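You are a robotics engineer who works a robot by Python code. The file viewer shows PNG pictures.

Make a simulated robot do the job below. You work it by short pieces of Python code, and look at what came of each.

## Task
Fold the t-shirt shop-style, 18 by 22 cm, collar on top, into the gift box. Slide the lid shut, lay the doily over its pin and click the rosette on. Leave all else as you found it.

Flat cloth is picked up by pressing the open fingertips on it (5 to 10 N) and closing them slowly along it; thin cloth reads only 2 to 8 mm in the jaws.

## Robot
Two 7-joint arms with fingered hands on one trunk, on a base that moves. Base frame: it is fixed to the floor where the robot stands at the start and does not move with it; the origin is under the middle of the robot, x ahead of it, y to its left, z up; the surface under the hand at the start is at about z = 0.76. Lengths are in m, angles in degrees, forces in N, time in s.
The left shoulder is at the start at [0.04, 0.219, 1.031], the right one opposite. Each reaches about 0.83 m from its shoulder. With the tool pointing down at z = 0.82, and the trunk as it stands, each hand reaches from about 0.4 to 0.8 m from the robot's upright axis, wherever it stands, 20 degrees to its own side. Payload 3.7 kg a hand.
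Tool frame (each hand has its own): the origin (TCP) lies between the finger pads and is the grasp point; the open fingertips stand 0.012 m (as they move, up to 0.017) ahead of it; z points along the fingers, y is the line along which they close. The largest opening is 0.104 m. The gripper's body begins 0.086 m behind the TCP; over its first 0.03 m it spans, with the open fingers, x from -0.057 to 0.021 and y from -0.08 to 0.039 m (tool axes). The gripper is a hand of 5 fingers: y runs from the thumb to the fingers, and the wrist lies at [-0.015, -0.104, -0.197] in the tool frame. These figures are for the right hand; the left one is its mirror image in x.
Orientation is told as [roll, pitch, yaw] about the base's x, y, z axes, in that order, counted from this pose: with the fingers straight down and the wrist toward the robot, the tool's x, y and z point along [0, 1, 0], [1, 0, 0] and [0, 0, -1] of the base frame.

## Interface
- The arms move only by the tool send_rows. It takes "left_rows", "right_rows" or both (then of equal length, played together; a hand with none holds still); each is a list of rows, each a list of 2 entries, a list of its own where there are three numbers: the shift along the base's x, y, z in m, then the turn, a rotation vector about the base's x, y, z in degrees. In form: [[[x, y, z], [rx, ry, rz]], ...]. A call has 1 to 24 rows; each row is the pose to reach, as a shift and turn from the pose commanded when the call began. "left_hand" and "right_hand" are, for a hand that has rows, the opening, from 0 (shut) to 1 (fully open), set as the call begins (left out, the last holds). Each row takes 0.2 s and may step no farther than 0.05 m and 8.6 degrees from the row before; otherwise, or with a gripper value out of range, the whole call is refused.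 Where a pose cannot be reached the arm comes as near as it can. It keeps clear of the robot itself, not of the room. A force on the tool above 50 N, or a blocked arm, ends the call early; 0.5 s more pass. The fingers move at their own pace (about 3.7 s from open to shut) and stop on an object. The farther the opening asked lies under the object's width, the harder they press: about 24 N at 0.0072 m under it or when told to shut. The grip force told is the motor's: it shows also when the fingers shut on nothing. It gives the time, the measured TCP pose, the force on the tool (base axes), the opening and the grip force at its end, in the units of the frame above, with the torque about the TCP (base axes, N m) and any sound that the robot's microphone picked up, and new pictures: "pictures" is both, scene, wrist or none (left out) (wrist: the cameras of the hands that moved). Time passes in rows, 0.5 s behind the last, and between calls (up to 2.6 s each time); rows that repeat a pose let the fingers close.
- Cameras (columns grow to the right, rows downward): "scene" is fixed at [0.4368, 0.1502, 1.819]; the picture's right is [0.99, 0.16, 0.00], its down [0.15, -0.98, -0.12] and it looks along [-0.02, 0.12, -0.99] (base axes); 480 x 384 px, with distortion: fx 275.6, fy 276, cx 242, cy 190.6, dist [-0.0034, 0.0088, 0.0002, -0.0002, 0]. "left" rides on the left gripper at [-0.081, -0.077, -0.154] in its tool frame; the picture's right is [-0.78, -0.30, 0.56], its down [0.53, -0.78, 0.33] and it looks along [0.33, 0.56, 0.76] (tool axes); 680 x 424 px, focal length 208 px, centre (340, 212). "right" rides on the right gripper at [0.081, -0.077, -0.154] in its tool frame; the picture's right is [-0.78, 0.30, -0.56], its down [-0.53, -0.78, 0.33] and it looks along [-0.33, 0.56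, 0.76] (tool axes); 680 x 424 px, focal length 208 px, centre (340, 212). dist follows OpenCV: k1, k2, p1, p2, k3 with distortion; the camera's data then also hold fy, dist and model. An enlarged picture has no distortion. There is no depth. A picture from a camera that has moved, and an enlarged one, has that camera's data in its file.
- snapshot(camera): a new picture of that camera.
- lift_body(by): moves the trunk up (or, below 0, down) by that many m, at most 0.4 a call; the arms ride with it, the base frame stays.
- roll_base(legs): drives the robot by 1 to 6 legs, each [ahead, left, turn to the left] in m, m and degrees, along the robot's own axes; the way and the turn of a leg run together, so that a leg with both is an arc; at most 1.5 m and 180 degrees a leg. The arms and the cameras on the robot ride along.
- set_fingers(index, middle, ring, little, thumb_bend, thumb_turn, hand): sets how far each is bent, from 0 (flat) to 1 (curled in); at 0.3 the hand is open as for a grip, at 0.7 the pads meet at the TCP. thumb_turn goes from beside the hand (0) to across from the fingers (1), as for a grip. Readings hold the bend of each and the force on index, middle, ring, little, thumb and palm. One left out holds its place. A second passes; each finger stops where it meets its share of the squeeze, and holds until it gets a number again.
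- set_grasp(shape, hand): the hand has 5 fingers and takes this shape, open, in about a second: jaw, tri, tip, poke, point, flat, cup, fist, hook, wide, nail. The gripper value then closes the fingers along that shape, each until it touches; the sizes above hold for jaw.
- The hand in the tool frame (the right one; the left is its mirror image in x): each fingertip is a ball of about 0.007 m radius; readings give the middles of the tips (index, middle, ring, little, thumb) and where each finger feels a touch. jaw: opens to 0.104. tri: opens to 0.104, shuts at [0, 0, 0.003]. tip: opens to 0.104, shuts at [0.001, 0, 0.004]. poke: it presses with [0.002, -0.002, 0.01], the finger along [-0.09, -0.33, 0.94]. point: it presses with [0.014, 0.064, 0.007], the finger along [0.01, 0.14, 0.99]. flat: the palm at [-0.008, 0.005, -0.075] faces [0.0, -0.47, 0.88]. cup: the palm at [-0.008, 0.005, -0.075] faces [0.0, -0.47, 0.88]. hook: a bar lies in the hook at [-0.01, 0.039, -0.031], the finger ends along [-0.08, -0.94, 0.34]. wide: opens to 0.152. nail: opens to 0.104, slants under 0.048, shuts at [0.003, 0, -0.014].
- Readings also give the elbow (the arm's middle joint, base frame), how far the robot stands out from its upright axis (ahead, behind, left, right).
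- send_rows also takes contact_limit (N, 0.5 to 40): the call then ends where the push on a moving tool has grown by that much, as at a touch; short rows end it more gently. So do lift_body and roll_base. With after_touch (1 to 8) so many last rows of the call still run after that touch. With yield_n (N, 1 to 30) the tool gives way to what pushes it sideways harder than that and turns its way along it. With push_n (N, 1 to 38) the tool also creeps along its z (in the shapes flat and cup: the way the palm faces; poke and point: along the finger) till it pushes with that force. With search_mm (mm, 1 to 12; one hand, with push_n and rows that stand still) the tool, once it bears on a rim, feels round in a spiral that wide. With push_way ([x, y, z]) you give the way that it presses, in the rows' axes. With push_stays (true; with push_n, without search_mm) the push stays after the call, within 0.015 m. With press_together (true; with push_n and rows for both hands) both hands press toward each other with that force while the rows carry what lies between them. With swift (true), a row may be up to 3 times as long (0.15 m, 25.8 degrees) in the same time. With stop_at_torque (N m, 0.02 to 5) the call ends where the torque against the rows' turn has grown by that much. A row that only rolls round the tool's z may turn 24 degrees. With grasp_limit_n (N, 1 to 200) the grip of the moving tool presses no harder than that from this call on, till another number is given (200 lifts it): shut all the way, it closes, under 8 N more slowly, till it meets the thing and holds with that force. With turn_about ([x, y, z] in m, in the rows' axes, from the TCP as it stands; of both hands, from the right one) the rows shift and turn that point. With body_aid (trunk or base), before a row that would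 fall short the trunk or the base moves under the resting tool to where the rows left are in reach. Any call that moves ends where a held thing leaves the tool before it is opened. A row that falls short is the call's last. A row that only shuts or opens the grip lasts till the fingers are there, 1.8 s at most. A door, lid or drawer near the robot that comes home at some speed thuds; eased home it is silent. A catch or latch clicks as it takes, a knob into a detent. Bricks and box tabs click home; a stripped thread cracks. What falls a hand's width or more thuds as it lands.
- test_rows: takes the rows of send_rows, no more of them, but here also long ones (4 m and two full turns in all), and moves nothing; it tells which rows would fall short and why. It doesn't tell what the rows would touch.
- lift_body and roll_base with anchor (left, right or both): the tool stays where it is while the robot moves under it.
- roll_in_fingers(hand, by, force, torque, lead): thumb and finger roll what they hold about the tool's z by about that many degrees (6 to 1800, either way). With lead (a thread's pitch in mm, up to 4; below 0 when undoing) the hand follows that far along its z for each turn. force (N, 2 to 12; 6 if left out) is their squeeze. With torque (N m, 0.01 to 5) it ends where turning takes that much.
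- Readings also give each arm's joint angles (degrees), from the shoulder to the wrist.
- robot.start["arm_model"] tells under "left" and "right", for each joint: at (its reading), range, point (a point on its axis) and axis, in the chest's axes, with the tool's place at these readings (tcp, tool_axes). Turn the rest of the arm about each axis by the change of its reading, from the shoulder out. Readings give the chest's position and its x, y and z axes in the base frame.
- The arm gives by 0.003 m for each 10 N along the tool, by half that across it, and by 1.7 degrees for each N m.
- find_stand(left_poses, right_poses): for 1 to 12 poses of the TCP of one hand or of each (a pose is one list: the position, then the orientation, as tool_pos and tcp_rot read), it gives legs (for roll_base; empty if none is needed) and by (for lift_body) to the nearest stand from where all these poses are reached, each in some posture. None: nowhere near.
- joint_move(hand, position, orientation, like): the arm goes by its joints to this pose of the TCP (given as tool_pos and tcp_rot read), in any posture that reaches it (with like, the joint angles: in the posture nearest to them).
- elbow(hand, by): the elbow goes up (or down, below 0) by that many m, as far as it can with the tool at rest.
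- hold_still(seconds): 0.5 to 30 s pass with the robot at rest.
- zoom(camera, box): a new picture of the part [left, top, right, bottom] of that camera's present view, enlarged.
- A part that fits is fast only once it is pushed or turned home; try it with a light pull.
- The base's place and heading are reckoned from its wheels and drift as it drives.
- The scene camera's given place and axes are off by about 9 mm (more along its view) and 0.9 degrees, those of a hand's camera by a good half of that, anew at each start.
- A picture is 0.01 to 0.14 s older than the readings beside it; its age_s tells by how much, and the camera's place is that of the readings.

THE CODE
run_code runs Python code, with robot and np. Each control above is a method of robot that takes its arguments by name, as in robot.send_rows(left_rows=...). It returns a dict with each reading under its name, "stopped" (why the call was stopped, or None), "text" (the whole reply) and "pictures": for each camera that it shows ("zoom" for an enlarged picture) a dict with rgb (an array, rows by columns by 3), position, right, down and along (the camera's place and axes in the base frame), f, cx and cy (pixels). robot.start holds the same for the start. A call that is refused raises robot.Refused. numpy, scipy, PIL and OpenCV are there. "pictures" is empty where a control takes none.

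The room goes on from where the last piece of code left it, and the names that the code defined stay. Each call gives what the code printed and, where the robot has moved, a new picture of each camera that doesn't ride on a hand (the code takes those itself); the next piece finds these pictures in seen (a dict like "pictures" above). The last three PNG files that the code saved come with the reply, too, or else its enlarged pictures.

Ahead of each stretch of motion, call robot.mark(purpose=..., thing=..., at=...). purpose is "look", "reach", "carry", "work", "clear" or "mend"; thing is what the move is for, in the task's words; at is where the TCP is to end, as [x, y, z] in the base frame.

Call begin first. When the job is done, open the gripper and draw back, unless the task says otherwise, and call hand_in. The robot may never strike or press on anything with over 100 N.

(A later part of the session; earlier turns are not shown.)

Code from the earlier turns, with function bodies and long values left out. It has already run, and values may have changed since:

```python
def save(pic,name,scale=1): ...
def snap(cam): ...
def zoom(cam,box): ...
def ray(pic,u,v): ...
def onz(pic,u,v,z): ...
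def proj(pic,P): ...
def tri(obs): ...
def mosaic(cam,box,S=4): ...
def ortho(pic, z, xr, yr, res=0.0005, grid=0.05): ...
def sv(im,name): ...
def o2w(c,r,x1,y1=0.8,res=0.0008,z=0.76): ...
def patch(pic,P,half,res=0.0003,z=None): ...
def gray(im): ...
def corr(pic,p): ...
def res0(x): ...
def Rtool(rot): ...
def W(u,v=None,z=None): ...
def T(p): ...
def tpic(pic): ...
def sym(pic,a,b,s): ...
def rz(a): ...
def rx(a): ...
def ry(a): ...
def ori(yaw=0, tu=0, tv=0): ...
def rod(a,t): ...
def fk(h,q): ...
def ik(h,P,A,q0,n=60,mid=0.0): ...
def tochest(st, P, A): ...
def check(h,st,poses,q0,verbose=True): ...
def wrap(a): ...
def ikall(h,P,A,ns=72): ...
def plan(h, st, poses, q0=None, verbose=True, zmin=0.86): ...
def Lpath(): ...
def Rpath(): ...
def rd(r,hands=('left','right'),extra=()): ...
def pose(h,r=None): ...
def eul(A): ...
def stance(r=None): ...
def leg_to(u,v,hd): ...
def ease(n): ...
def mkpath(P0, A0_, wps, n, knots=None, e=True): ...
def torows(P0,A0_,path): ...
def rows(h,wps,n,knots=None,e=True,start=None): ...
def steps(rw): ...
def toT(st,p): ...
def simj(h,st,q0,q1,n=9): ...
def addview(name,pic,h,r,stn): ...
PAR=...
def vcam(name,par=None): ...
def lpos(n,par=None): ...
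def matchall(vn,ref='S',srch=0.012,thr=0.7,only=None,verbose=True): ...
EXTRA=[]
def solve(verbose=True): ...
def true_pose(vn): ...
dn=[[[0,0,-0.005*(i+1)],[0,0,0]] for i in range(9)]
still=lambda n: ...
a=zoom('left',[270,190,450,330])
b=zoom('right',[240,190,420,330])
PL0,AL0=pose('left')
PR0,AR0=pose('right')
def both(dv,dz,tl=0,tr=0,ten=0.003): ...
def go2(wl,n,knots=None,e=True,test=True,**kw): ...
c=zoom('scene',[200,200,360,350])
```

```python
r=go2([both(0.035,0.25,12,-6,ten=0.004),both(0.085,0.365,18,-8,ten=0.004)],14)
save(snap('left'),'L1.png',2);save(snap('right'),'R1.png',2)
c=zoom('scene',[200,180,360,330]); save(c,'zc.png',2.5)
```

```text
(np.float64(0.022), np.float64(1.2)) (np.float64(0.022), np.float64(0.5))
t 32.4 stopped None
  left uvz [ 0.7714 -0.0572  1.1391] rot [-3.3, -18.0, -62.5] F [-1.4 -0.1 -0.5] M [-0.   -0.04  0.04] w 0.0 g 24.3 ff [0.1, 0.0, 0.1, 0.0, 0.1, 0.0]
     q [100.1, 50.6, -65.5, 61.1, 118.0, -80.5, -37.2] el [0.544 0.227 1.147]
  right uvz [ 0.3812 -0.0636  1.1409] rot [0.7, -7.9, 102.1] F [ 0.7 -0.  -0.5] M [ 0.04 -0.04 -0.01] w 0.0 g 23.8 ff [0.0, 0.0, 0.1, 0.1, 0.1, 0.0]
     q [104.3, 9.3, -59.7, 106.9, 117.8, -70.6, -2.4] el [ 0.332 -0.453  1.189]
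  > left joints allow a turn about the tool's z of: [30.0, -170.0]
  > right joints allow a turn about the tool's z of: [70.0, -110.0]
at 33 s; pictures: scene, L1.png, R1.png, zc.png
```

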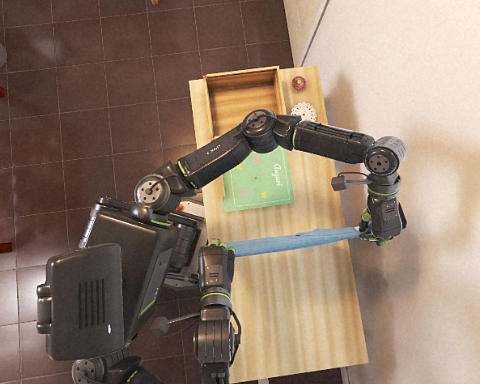

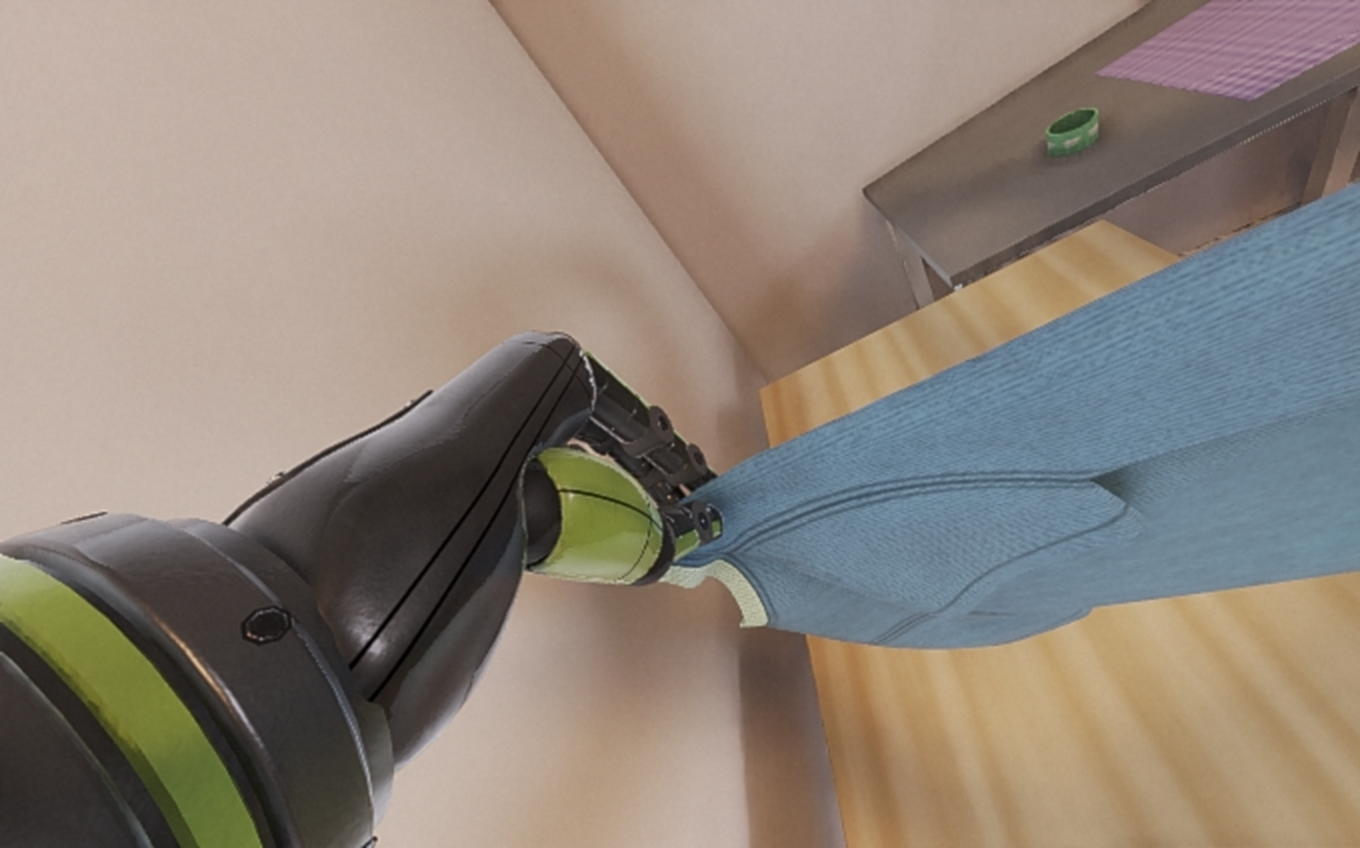

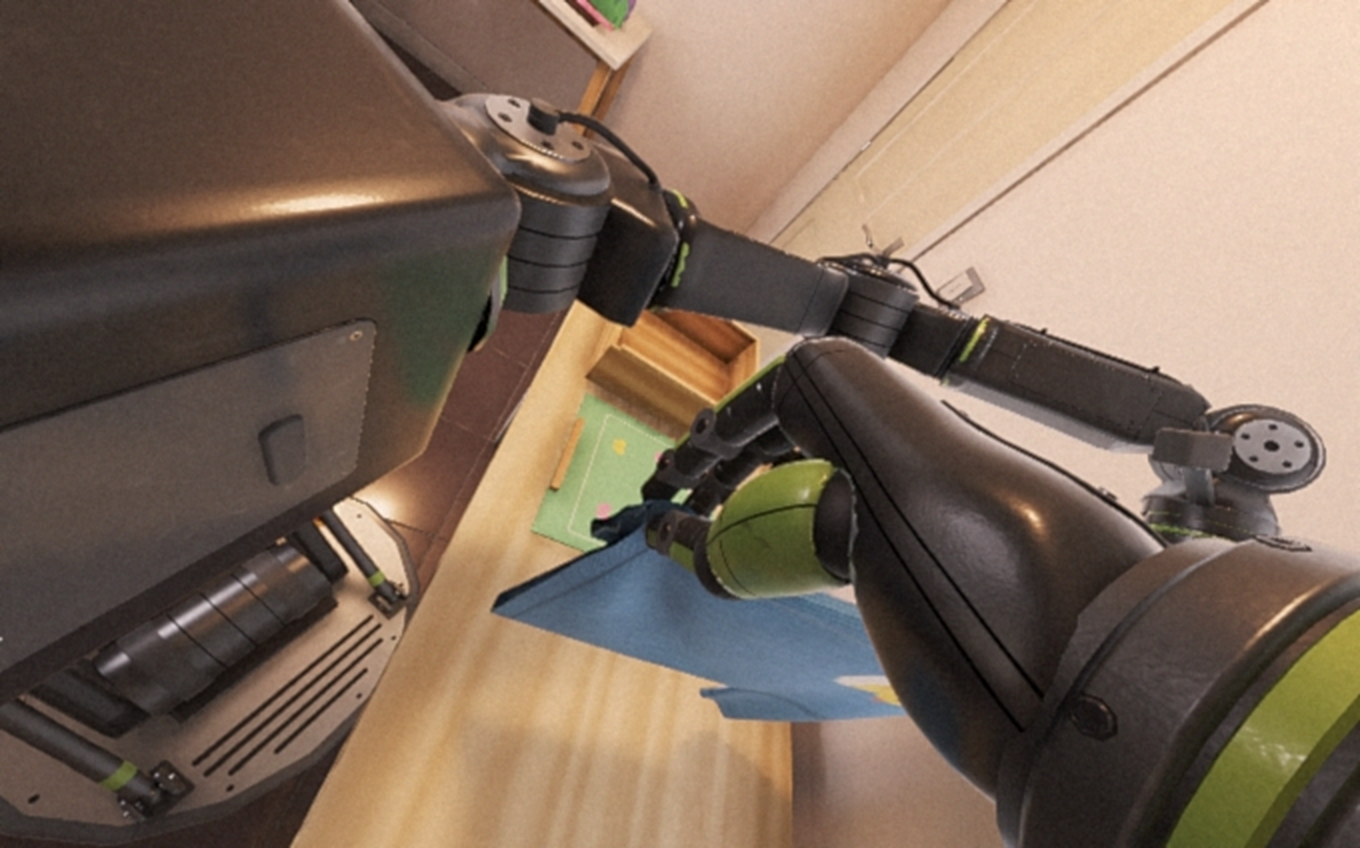

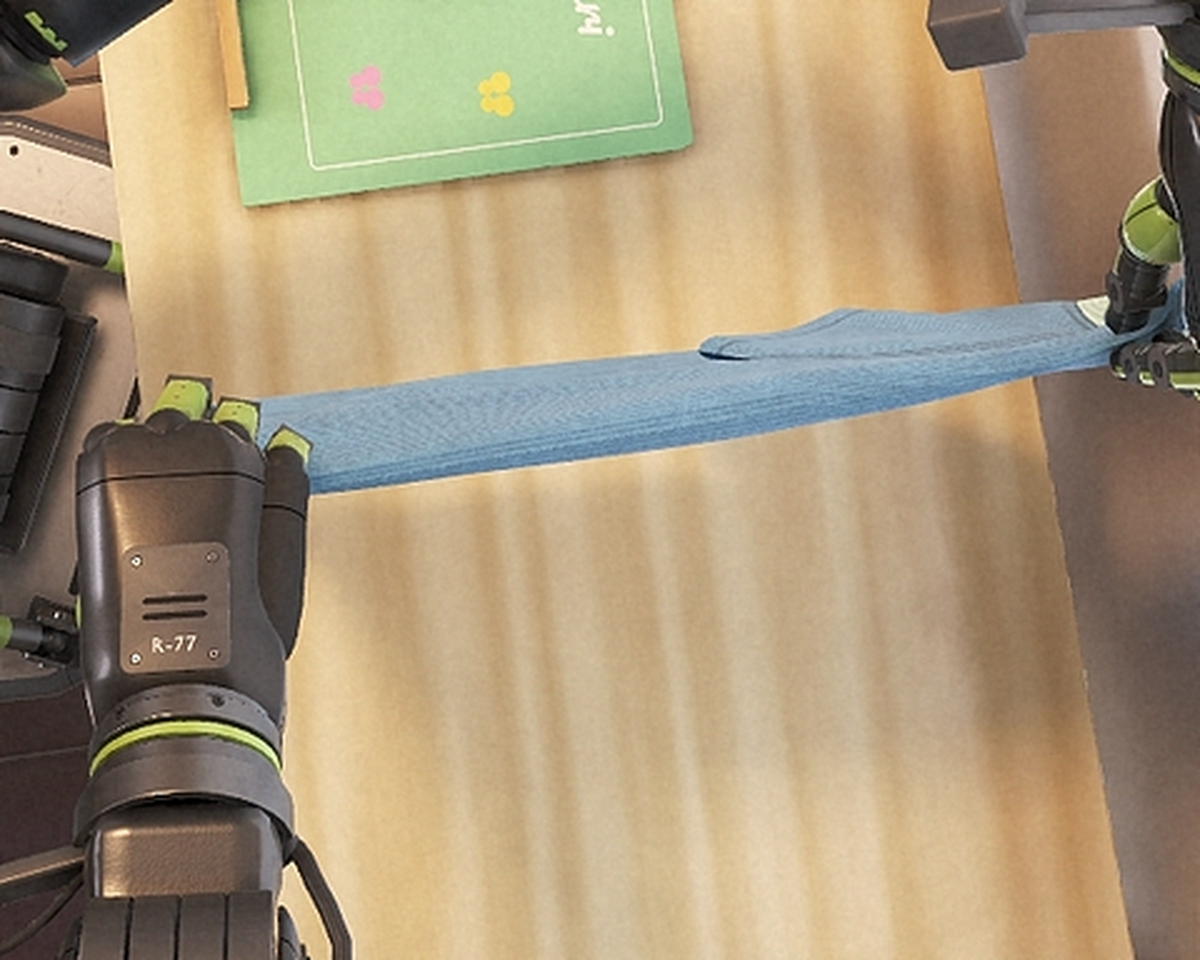

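```python
Lq=tpic(snap('left')); print('side table',onz(Lq,476,142,0.75),onz(Lq,679,38,0.75))
EXTRA.append(lambda par:[(par['zs'][0]-0.7655)/0.0007,par['e_L3'][2]/0.002])
solve(False); print({k:np.round(PAR[k]*1000,1) for k in('S','left','right','zl','zs','d1','e_L3','e_R3')})
robot.mark(purpose='work',thing='t-shirt, lay the right side down for its fold',at=W(PL0+[0,-0.135,0.175]).tolist())
r=go2([both(0.035,0.335,17,-7,ten=0.004),both(-0.065,0.235,14,-3,ten=0.004),both(-0.130,0.175,12,0,ten=0.004)],18)
save(snap('left'),'L1.png',2);save(snap('right'),'R1.png',2)
c=zoom('scene',[200,200,360,350]); save(c,'zc.png',2.5)
```

```text
side table [ 0.5126 -0.6078  0.75  ] [ 0.0561 -0.6247  0.75  ]
{'S': array([  1.1,  -4.3,  14.7, -16.1,  -6.4,   4.7]), 'left': array([1.5, 2.6, 2.3, 0.1, 4.3, 3.8]), 'right': array([-1.8,  6. ,  3.5, -3.2, -0.5, -4.3]), 'zl': array([767.7]), 'zs': array([765.7]), 'd1': array([ 0.4,  0.7, -9.5]), 'e_L3': array([-1.1, -3.8,  0.8, -1.8,  0.2, -1.5]), 'e_R3': array([ 0.4,  0.6, -0.8, -0.7,  0.8,  0.4])}
(np.float64(0.02), np.float64(0.4)) (np.float64(0.02), np.float64(0.6))
t 38.1 stopped None
  left uvz [ 0.7711 -0.2722  0.9488] rot [-1.7, -11.8, -63.0] F [-0.9  0.1  0. ] M [ 0.01 -0.02  0.02] w 0.0 g 24.1 ff [0.0, 0.1, 0.1, 0.1, 0.0, 0.1]
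     q [84.8, 25.7, -73.2, 54.8, 103.8, -57.1, -33.3] el [0.571 0.09  1.08 ]
  right uvz [ 0.3804 -0.2789  0.9509] rot [0.0, -0.2, 101.8] F [ 0.7  0.2 -0.2] M [-0.01 -0.03  0.  ] w 0.0 g 23.9 ff [0.0, 0.0, 0.1, 0.0, 0.0, 0.0]
     q [76.2, 45.3, -63.6, 122.7, 110.9, -77.7, -33.2] el [ 0.192 -0.585  1.054]
  > left joints allow a turn about the tool's z of: [20.0, -130.0]
  > right joints allow a turn about the tool's z of: [60.0, -160.0]
at 39 s; pictures: scene, L1.png, R1.png, zc.png
```

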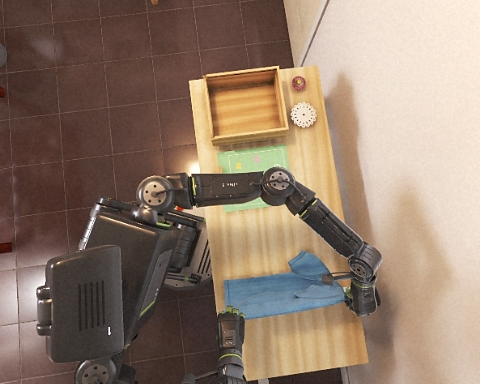

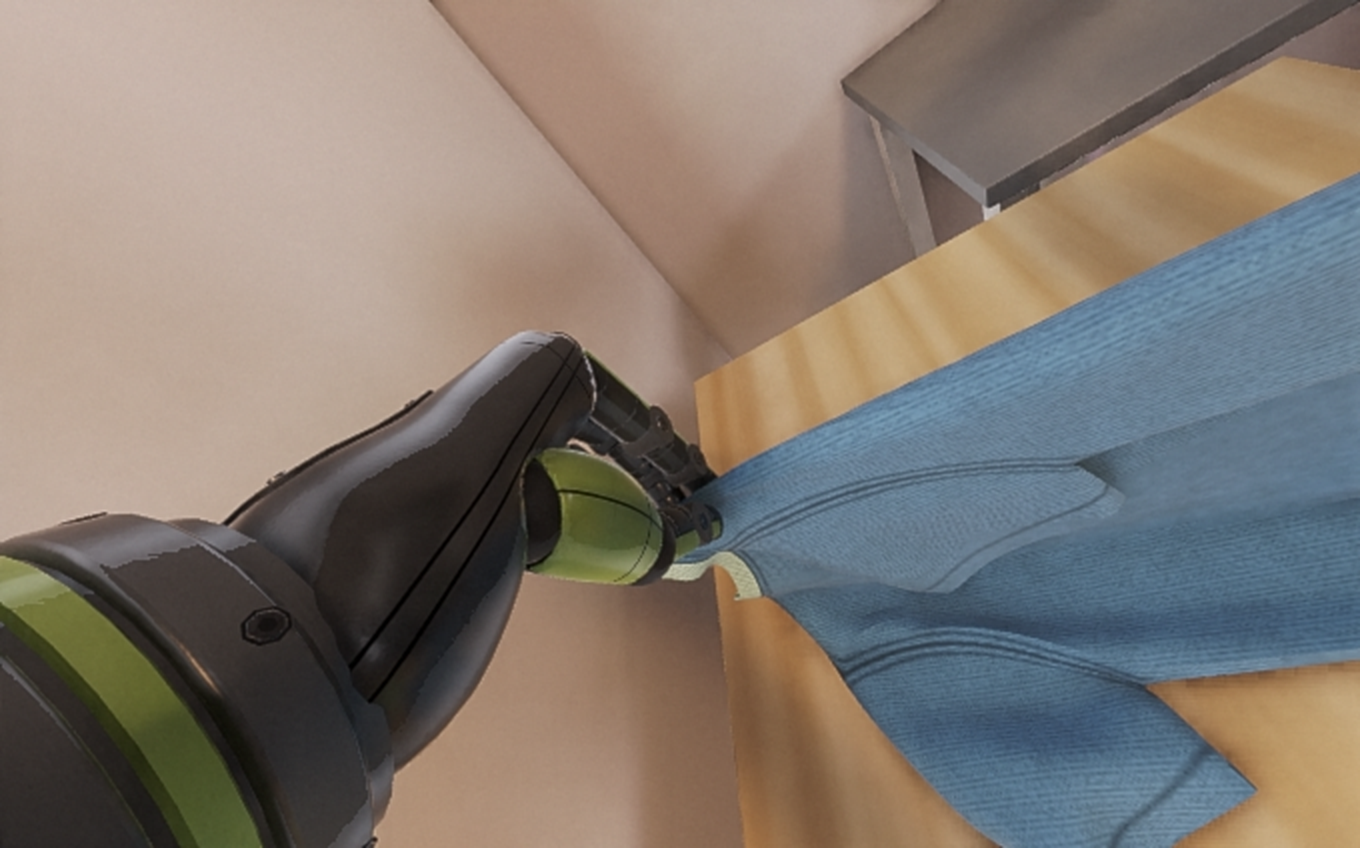

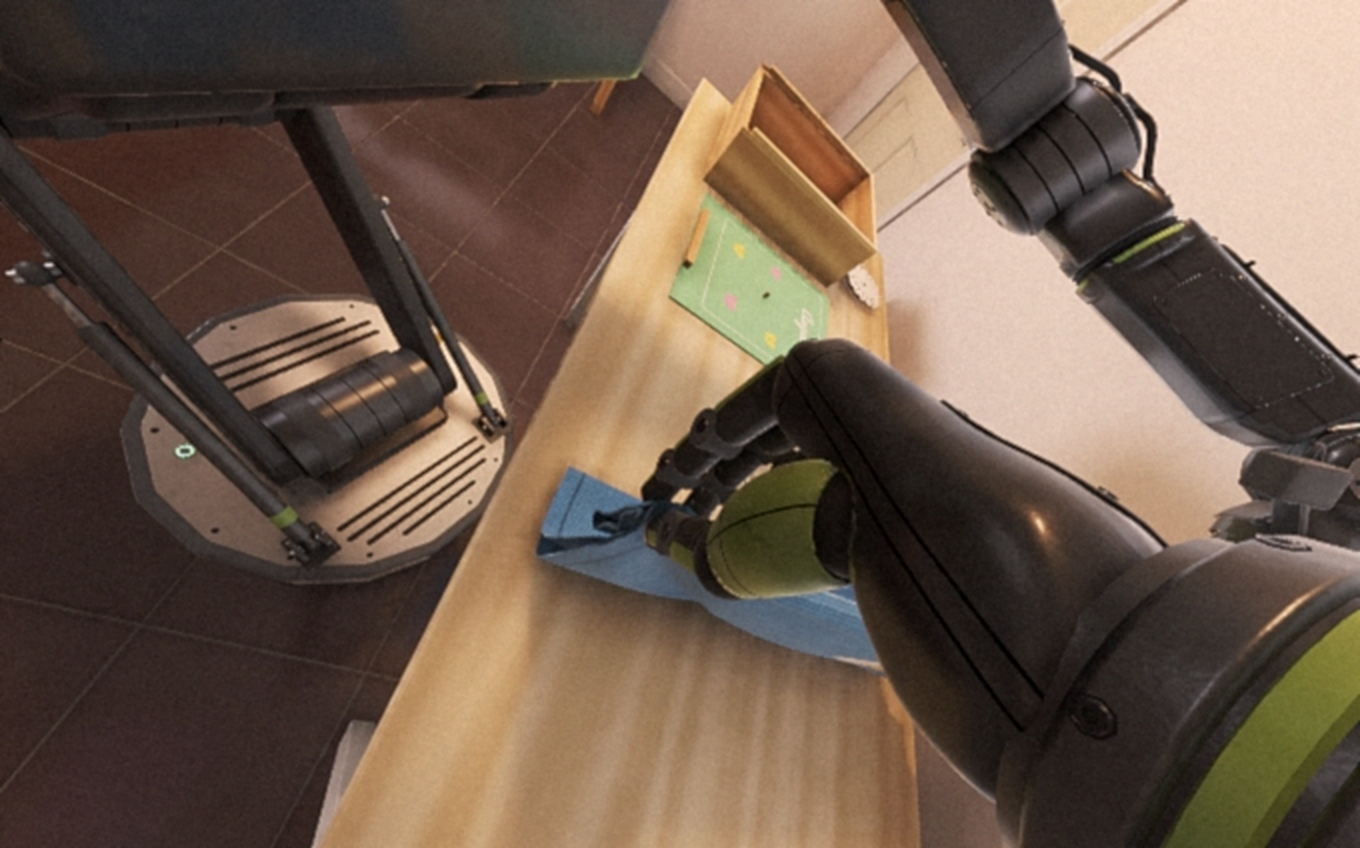

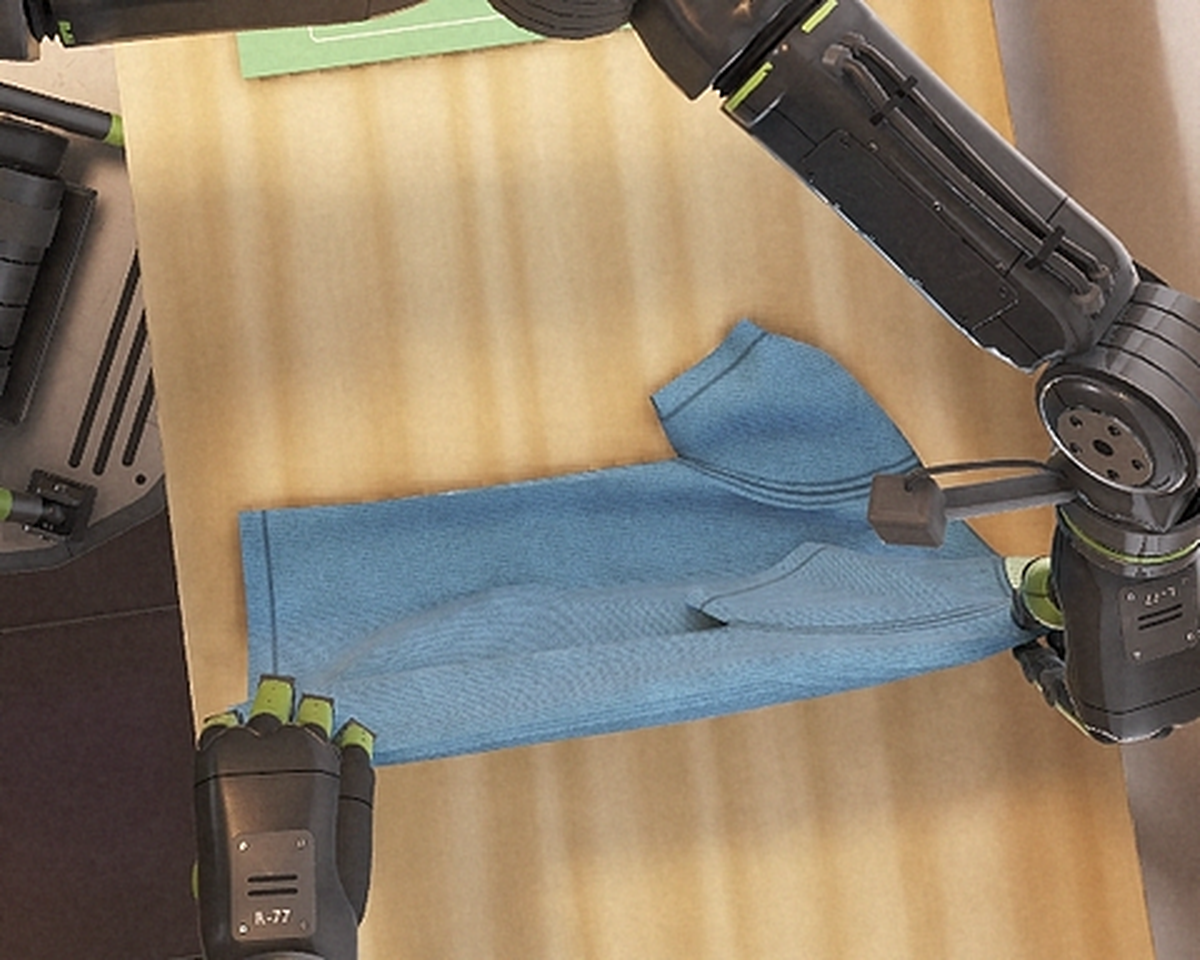

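```python
def scam(pic): return corr(tpic(pic),PAR['S'])
def sortho(box,z,xr,yr,res=0.0005,S=4,name='o1.png'):
    m=scam(mosaic('scene',box,S)); sv(ortho(m,z,xr,yr,res),name); return m
m=sortho([200,200,380,384],0.766,(0.3,0.87),(-0.45,0.1))
sv(ortho(vcam('S'),0.7657,(0.3,0.87),(-0.55,0.1),0.0005),'o2.png')
a=zoom('left',[400,250,680,424]); save(a,'za.png',2)
```

```text
at 39 s; pictures: o1.png, o2.png, za.png
```

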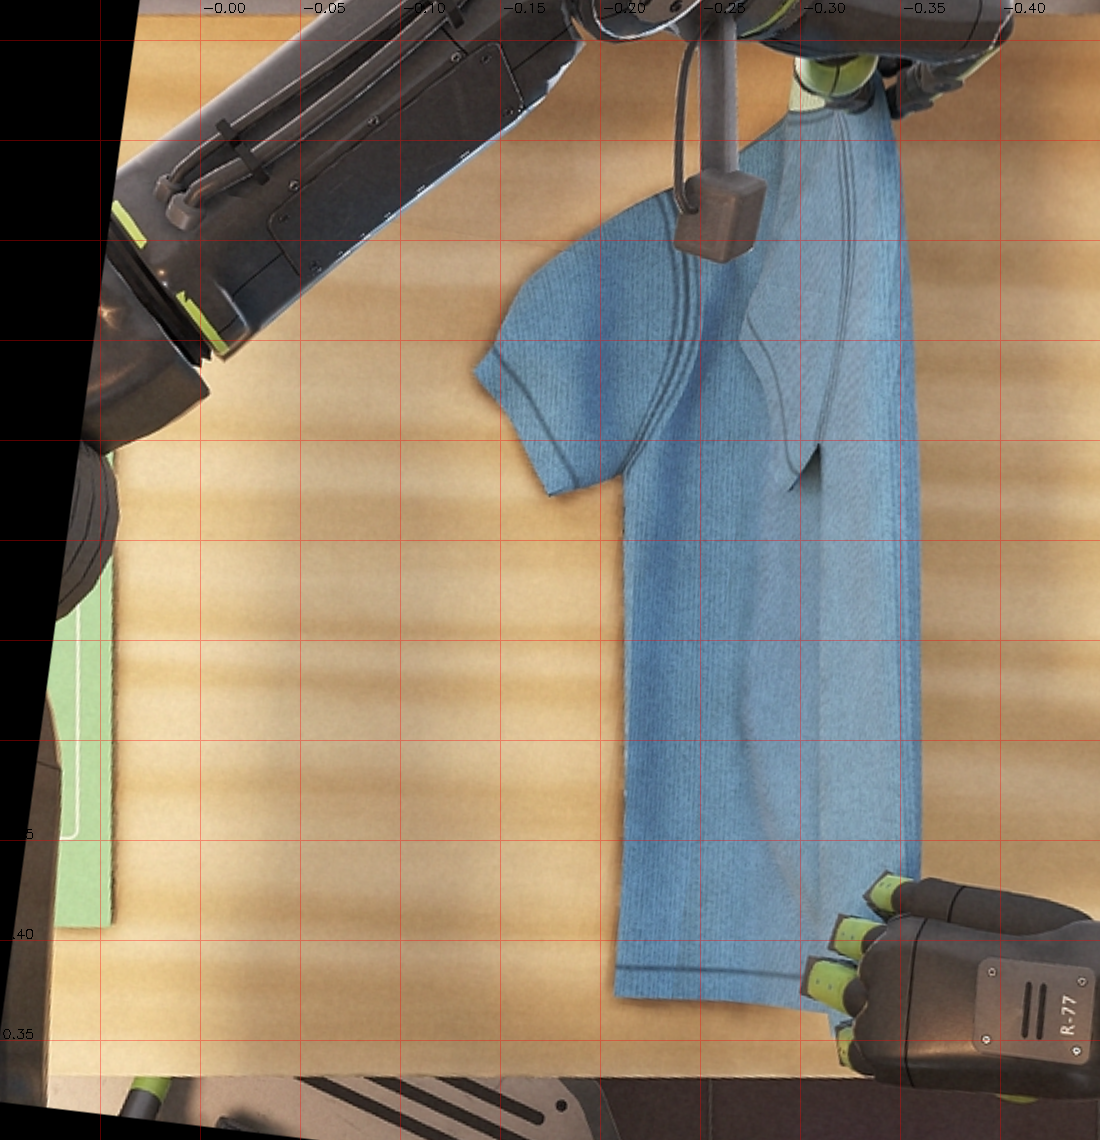

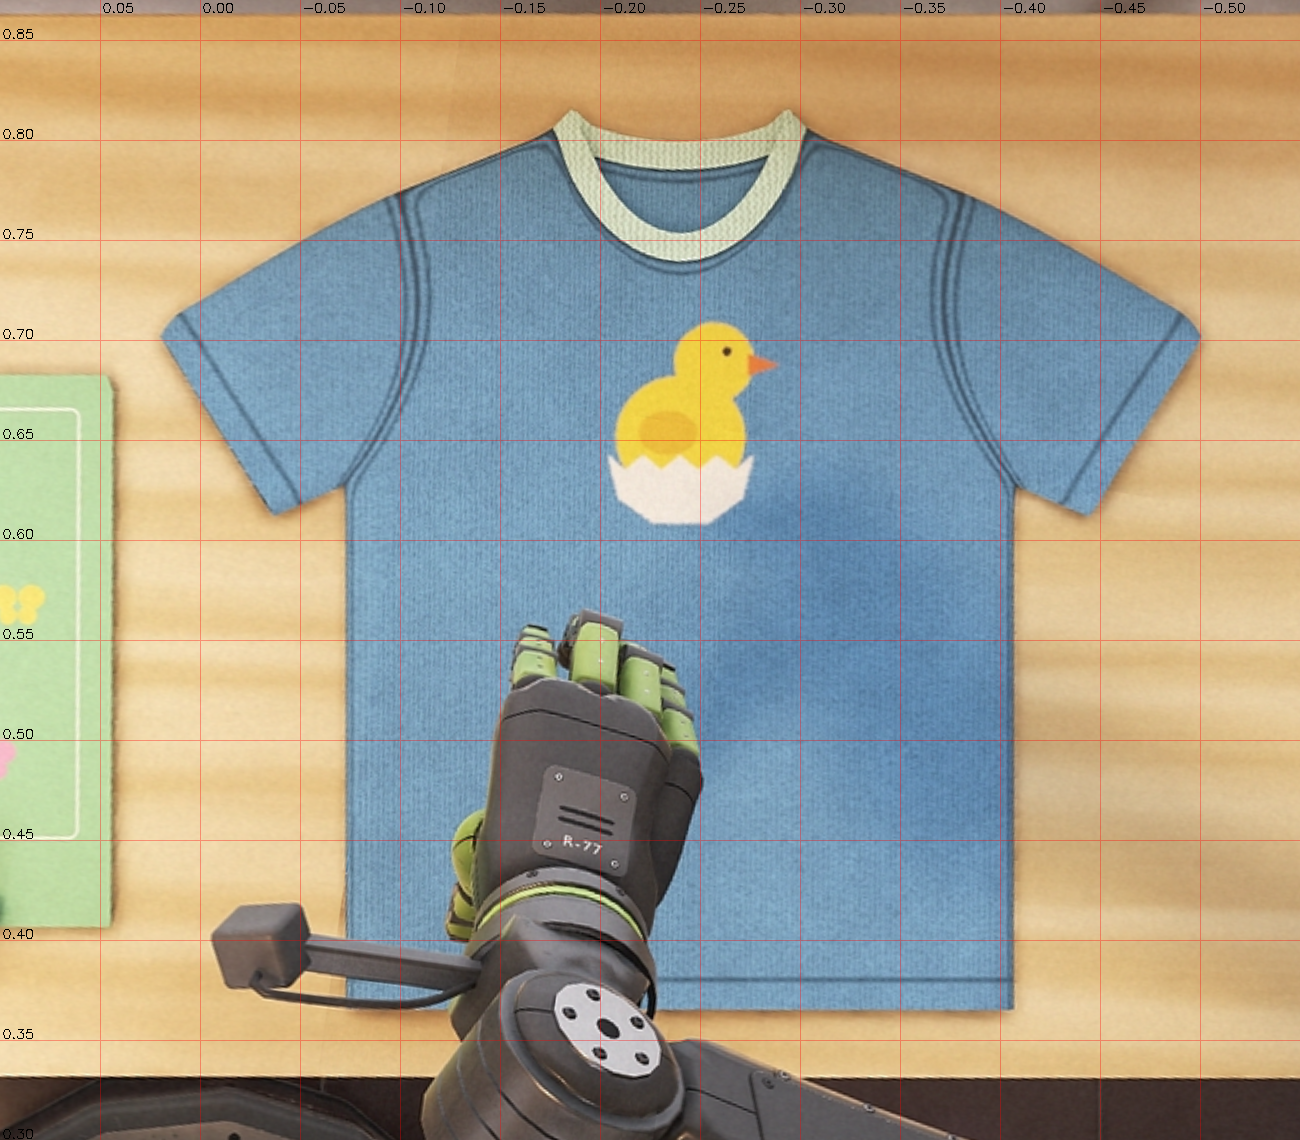

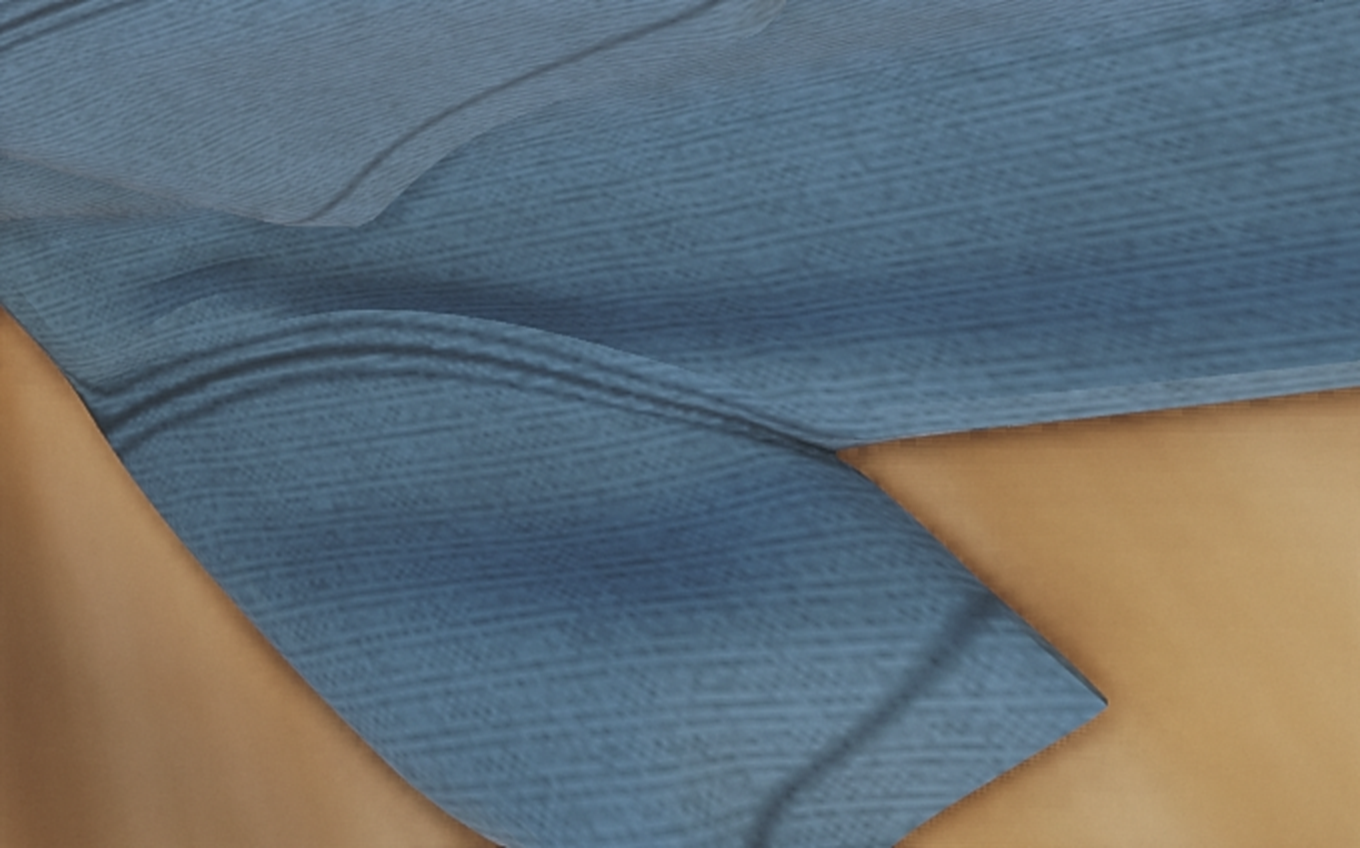

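```python
robot.mark(purpose='work',thing='t-shirt, fold both sides under',at=W(PL0+[0,0.033,0.013]).tolist())
r=go2([both(-0.095,0.150,14,3,ten=0.004),both(-0.035,0.088,20,12,ten=0.004),both(0.031,0.014,28,24,ten=0.003)],20)
save(snap('left'),'L1.png',2);save(snap('right'),'R1.png',2)
m=sortho([200,200,380,384],0.772,(0.3,0.87),(-0.45,0.1))
```

```text
(np.float64(0.014), np.float64(1.1)) (np.float64(0.014), np.float64(1.6))
t 43.7 stopped None
  left uvz [ 0.7711 -0.1111  0.7876] rot [-5.3, -27.3, -61.8] F [-1.2 -0.3  0.1] M [ 0.04 -0.04  0.06] w 0.0 g 24.4 ff [0.0, 0.1, 0.0, 0.0, 0.0, 0.1]
     q [51.4, 45.9, -55.4, 61.6, 128.2, -49.8, -73.4] el [0.517 0.221 0.965]
  right uvz [ 0.3817 -0.1174  0.7892] rot [-2.3, 24.1, 101.5] F [ 1.  -0.1 -0.1] M [0.01 0.02 0.02] w 0.0 g 24.1 ff [0.0, 0.1, 0.1, 0.0, 0.1, 0.1]
     q [73.2, 4.1, -94.1, 114.7, 70.2, -79.3, 0.5] el [ 0.345 -0.424  1.008]
  > left joints allow a turn about the tool's z of: [40.0, -30.0]
  > right joints allow a turn about the tool's z of: [60.0, -100.0]
at 44 s; pictures: scene, L1.png, R1.png, o1.png
```

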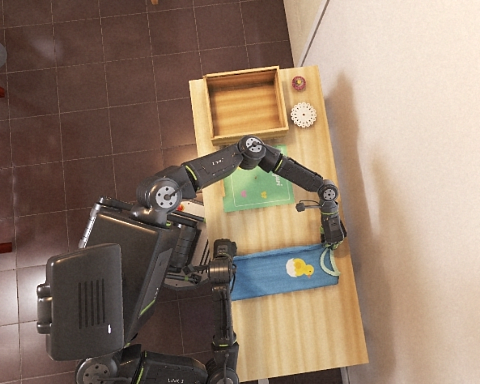

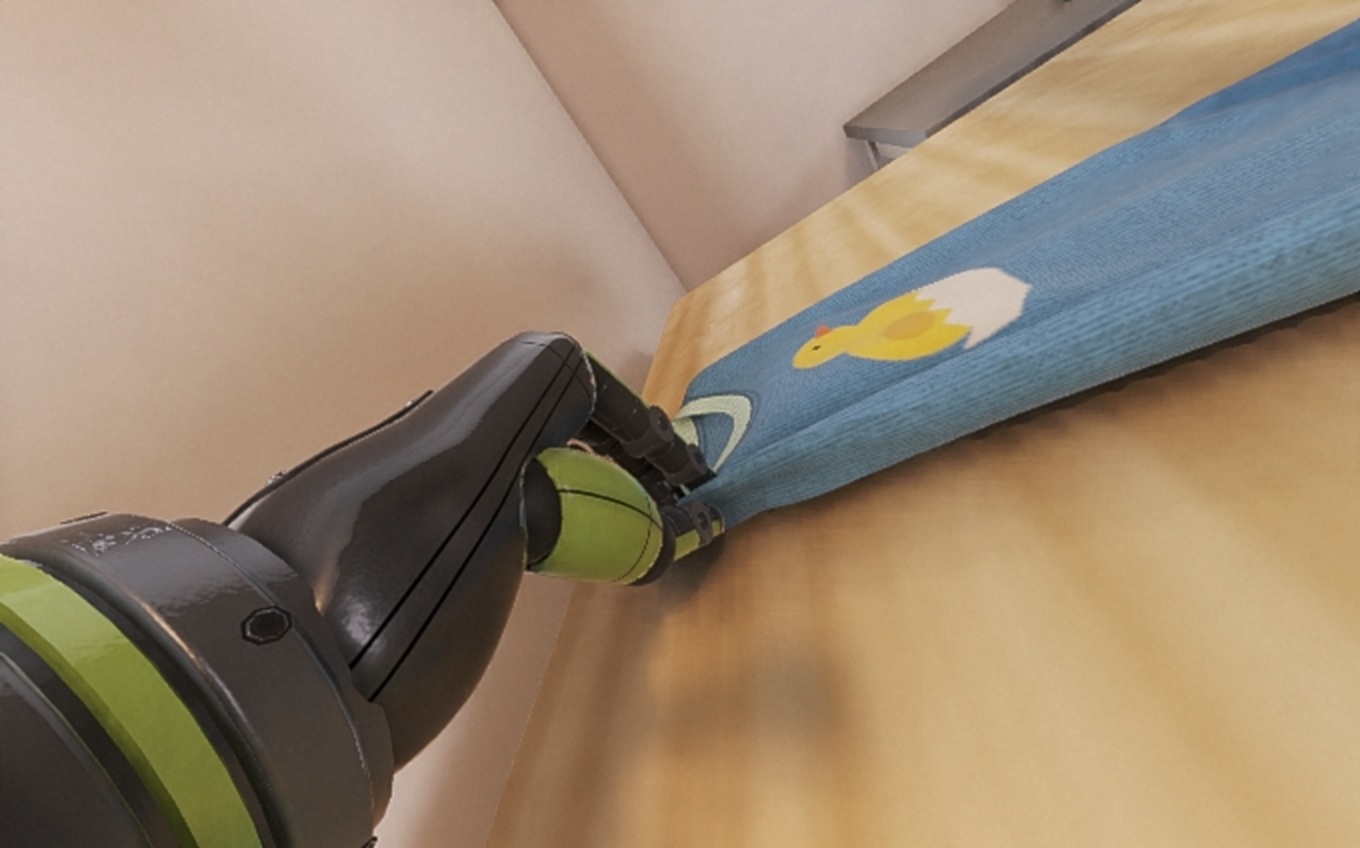

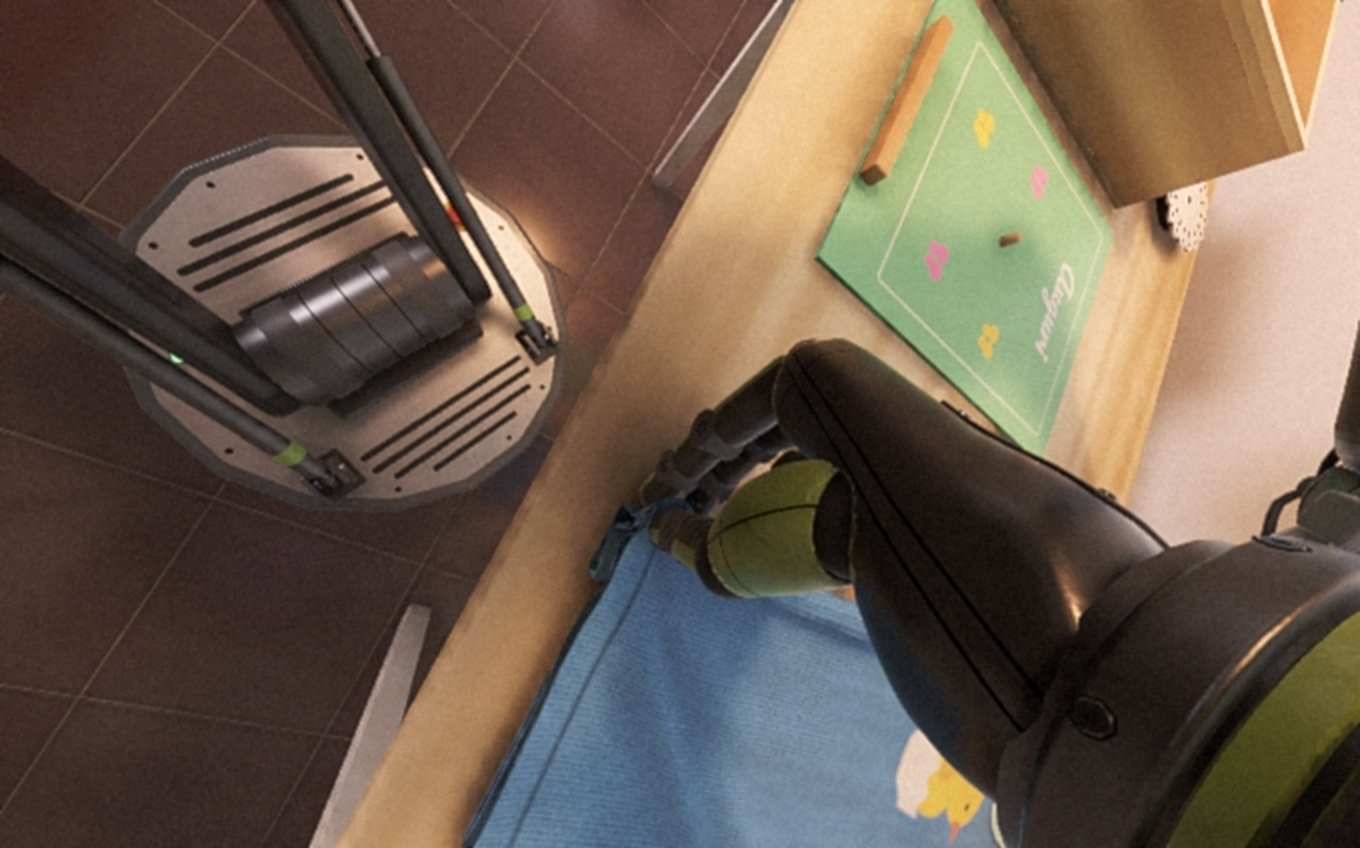

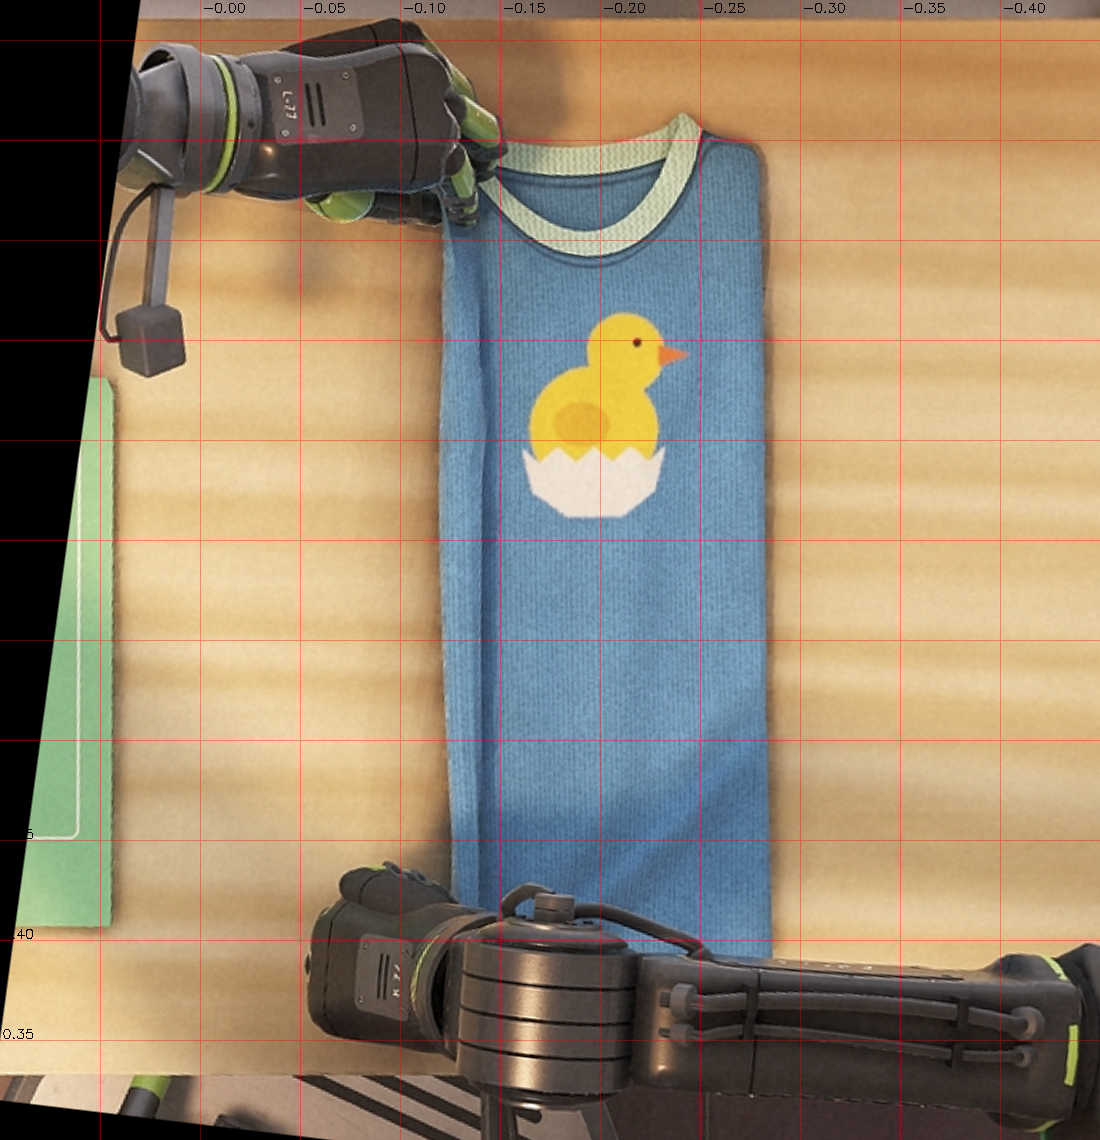

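```python
r=go2([both(0.039,0.013,30,26,ten=0.002)],3)
PL,AL=pose('left');PR,AR=pose('right')
robot.mark(purpose='clear',thing='t-shirt, let go of the side fold',at=W(0.70,-0.03,0.88).tolist())
lw=[(PL+[0,0.022,0.018],AL),(PL+[-0.01,0.055,0.06],rx(8)@AL),(np.array([0.68,-0.03,0.88]),ori(-55,0,10))]
rw=[(PR+[0,0.018,0.022],AR),(PR+[0.005,0.015,0.075],rx(10)@AR),(np.array([0.46,-0.25,0.90]),ori(55,0,0))]
kn=[0,0.25,0.5,1]
lr=still(1)+rows('left',lw,15,kn); rr=still(1)+rows('right',rw,15,kn); print(steps(lr),steps(rr))
t=robot.test_rows(left_rows=lr,right_rows=rr)['text']; print(t.split('\n')[0])
if 'every row' in t:
    r=rd(robot.send_rows(left_rows=lr,right_rows=rr,left_hand=0.22,right_hand=0.22))
    save(snap('left'),'L1.png',2);save(snap('right'),'R1.png',2)
    m=sortho([200,200,380,384],0.772,(0.3,0.87),(-0.45,0.1))
```

```text
(np.float64(0.003), np.float64(0.9)) (np.float64(0.003), np.float64(0.7))
t 44.8 stopped None
  left uvz [ 0.7694 -0.1036  0.788 ] rot [-5.5, -29.9, -61.4] F [-0.8 -0.5  0. ] M [ 0.04 -0.03  0.04] w 0.0 g 24.0 ff [0.0, 0.1, 0.0, 0.0, 0.0, 0.0]
     q [48.7, 46.6, -52.5, 61.9, 131.0, -50.2, -76.6] el [0.51  0.227 0.959]
  right uvz [ 0.3827 -0.1102  0.7878] rot [-2.6, 25.7, 101.5] F [ 0.8 -0.2 -0.3] M [0.02 0.04 0.01] w 0.0 g 23.6 ff [0.1, 0.0, 0.1, 0.0, 0.0, 0.1]
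     q [73.4, 1.6, -94.7, 113.0, 70.0, -80.6, 1.4] el [ 0.351 -0.411  1.009]
  > left joints allow a turn about the tool's z of: [40.0, -30.0]
  > right joints allow a turn about the tool's z of: [60.0, -90.0]
(np.float64(0.02), np.float64(4.7)) (np.float64(0.03), np.float64(5.7))
every row is in reach
t 49.3 stopped None
  left uvz [ 0.6803 -0.0288  0.8795] rot [-5.9, -8.1, -37.5] F [-0.  -0.1  0.2] M [ 0.03 -0.01  0.02] w 0.0242 g 0.0 ff [0.1, 0.0, 0.0, 0.1, 0.0, 0.1]
     q [64.4, 75.3, -68.2, 111.1, 84.7, -44.0, 5.8] el [0.465 0.339 1.064]
  right uvz [ 0.4608 -0.2498  0.9003] rot [0.3, 0.3, 72.0] F [0.1 0.3 0.1] M [-0.02 -0.01  0.  ] w 0.0246 g 0.0 ff [0.0, 0.0, 0.0, 0.0, 0.1, 0.0]
     q [67.4, 35.4, -63.9, 118.9, 81.0, -72.6, -2.2] el [ 0.229 -0.553  1.005]
  > left joints allow a turn about the tool's z of: [170.0, -160.0]
  > right joints allow a turn about the tool's z of: [150.0, -180.0]
at 49 s; pictures: scene, L1.png, R1.png, o1.png
```

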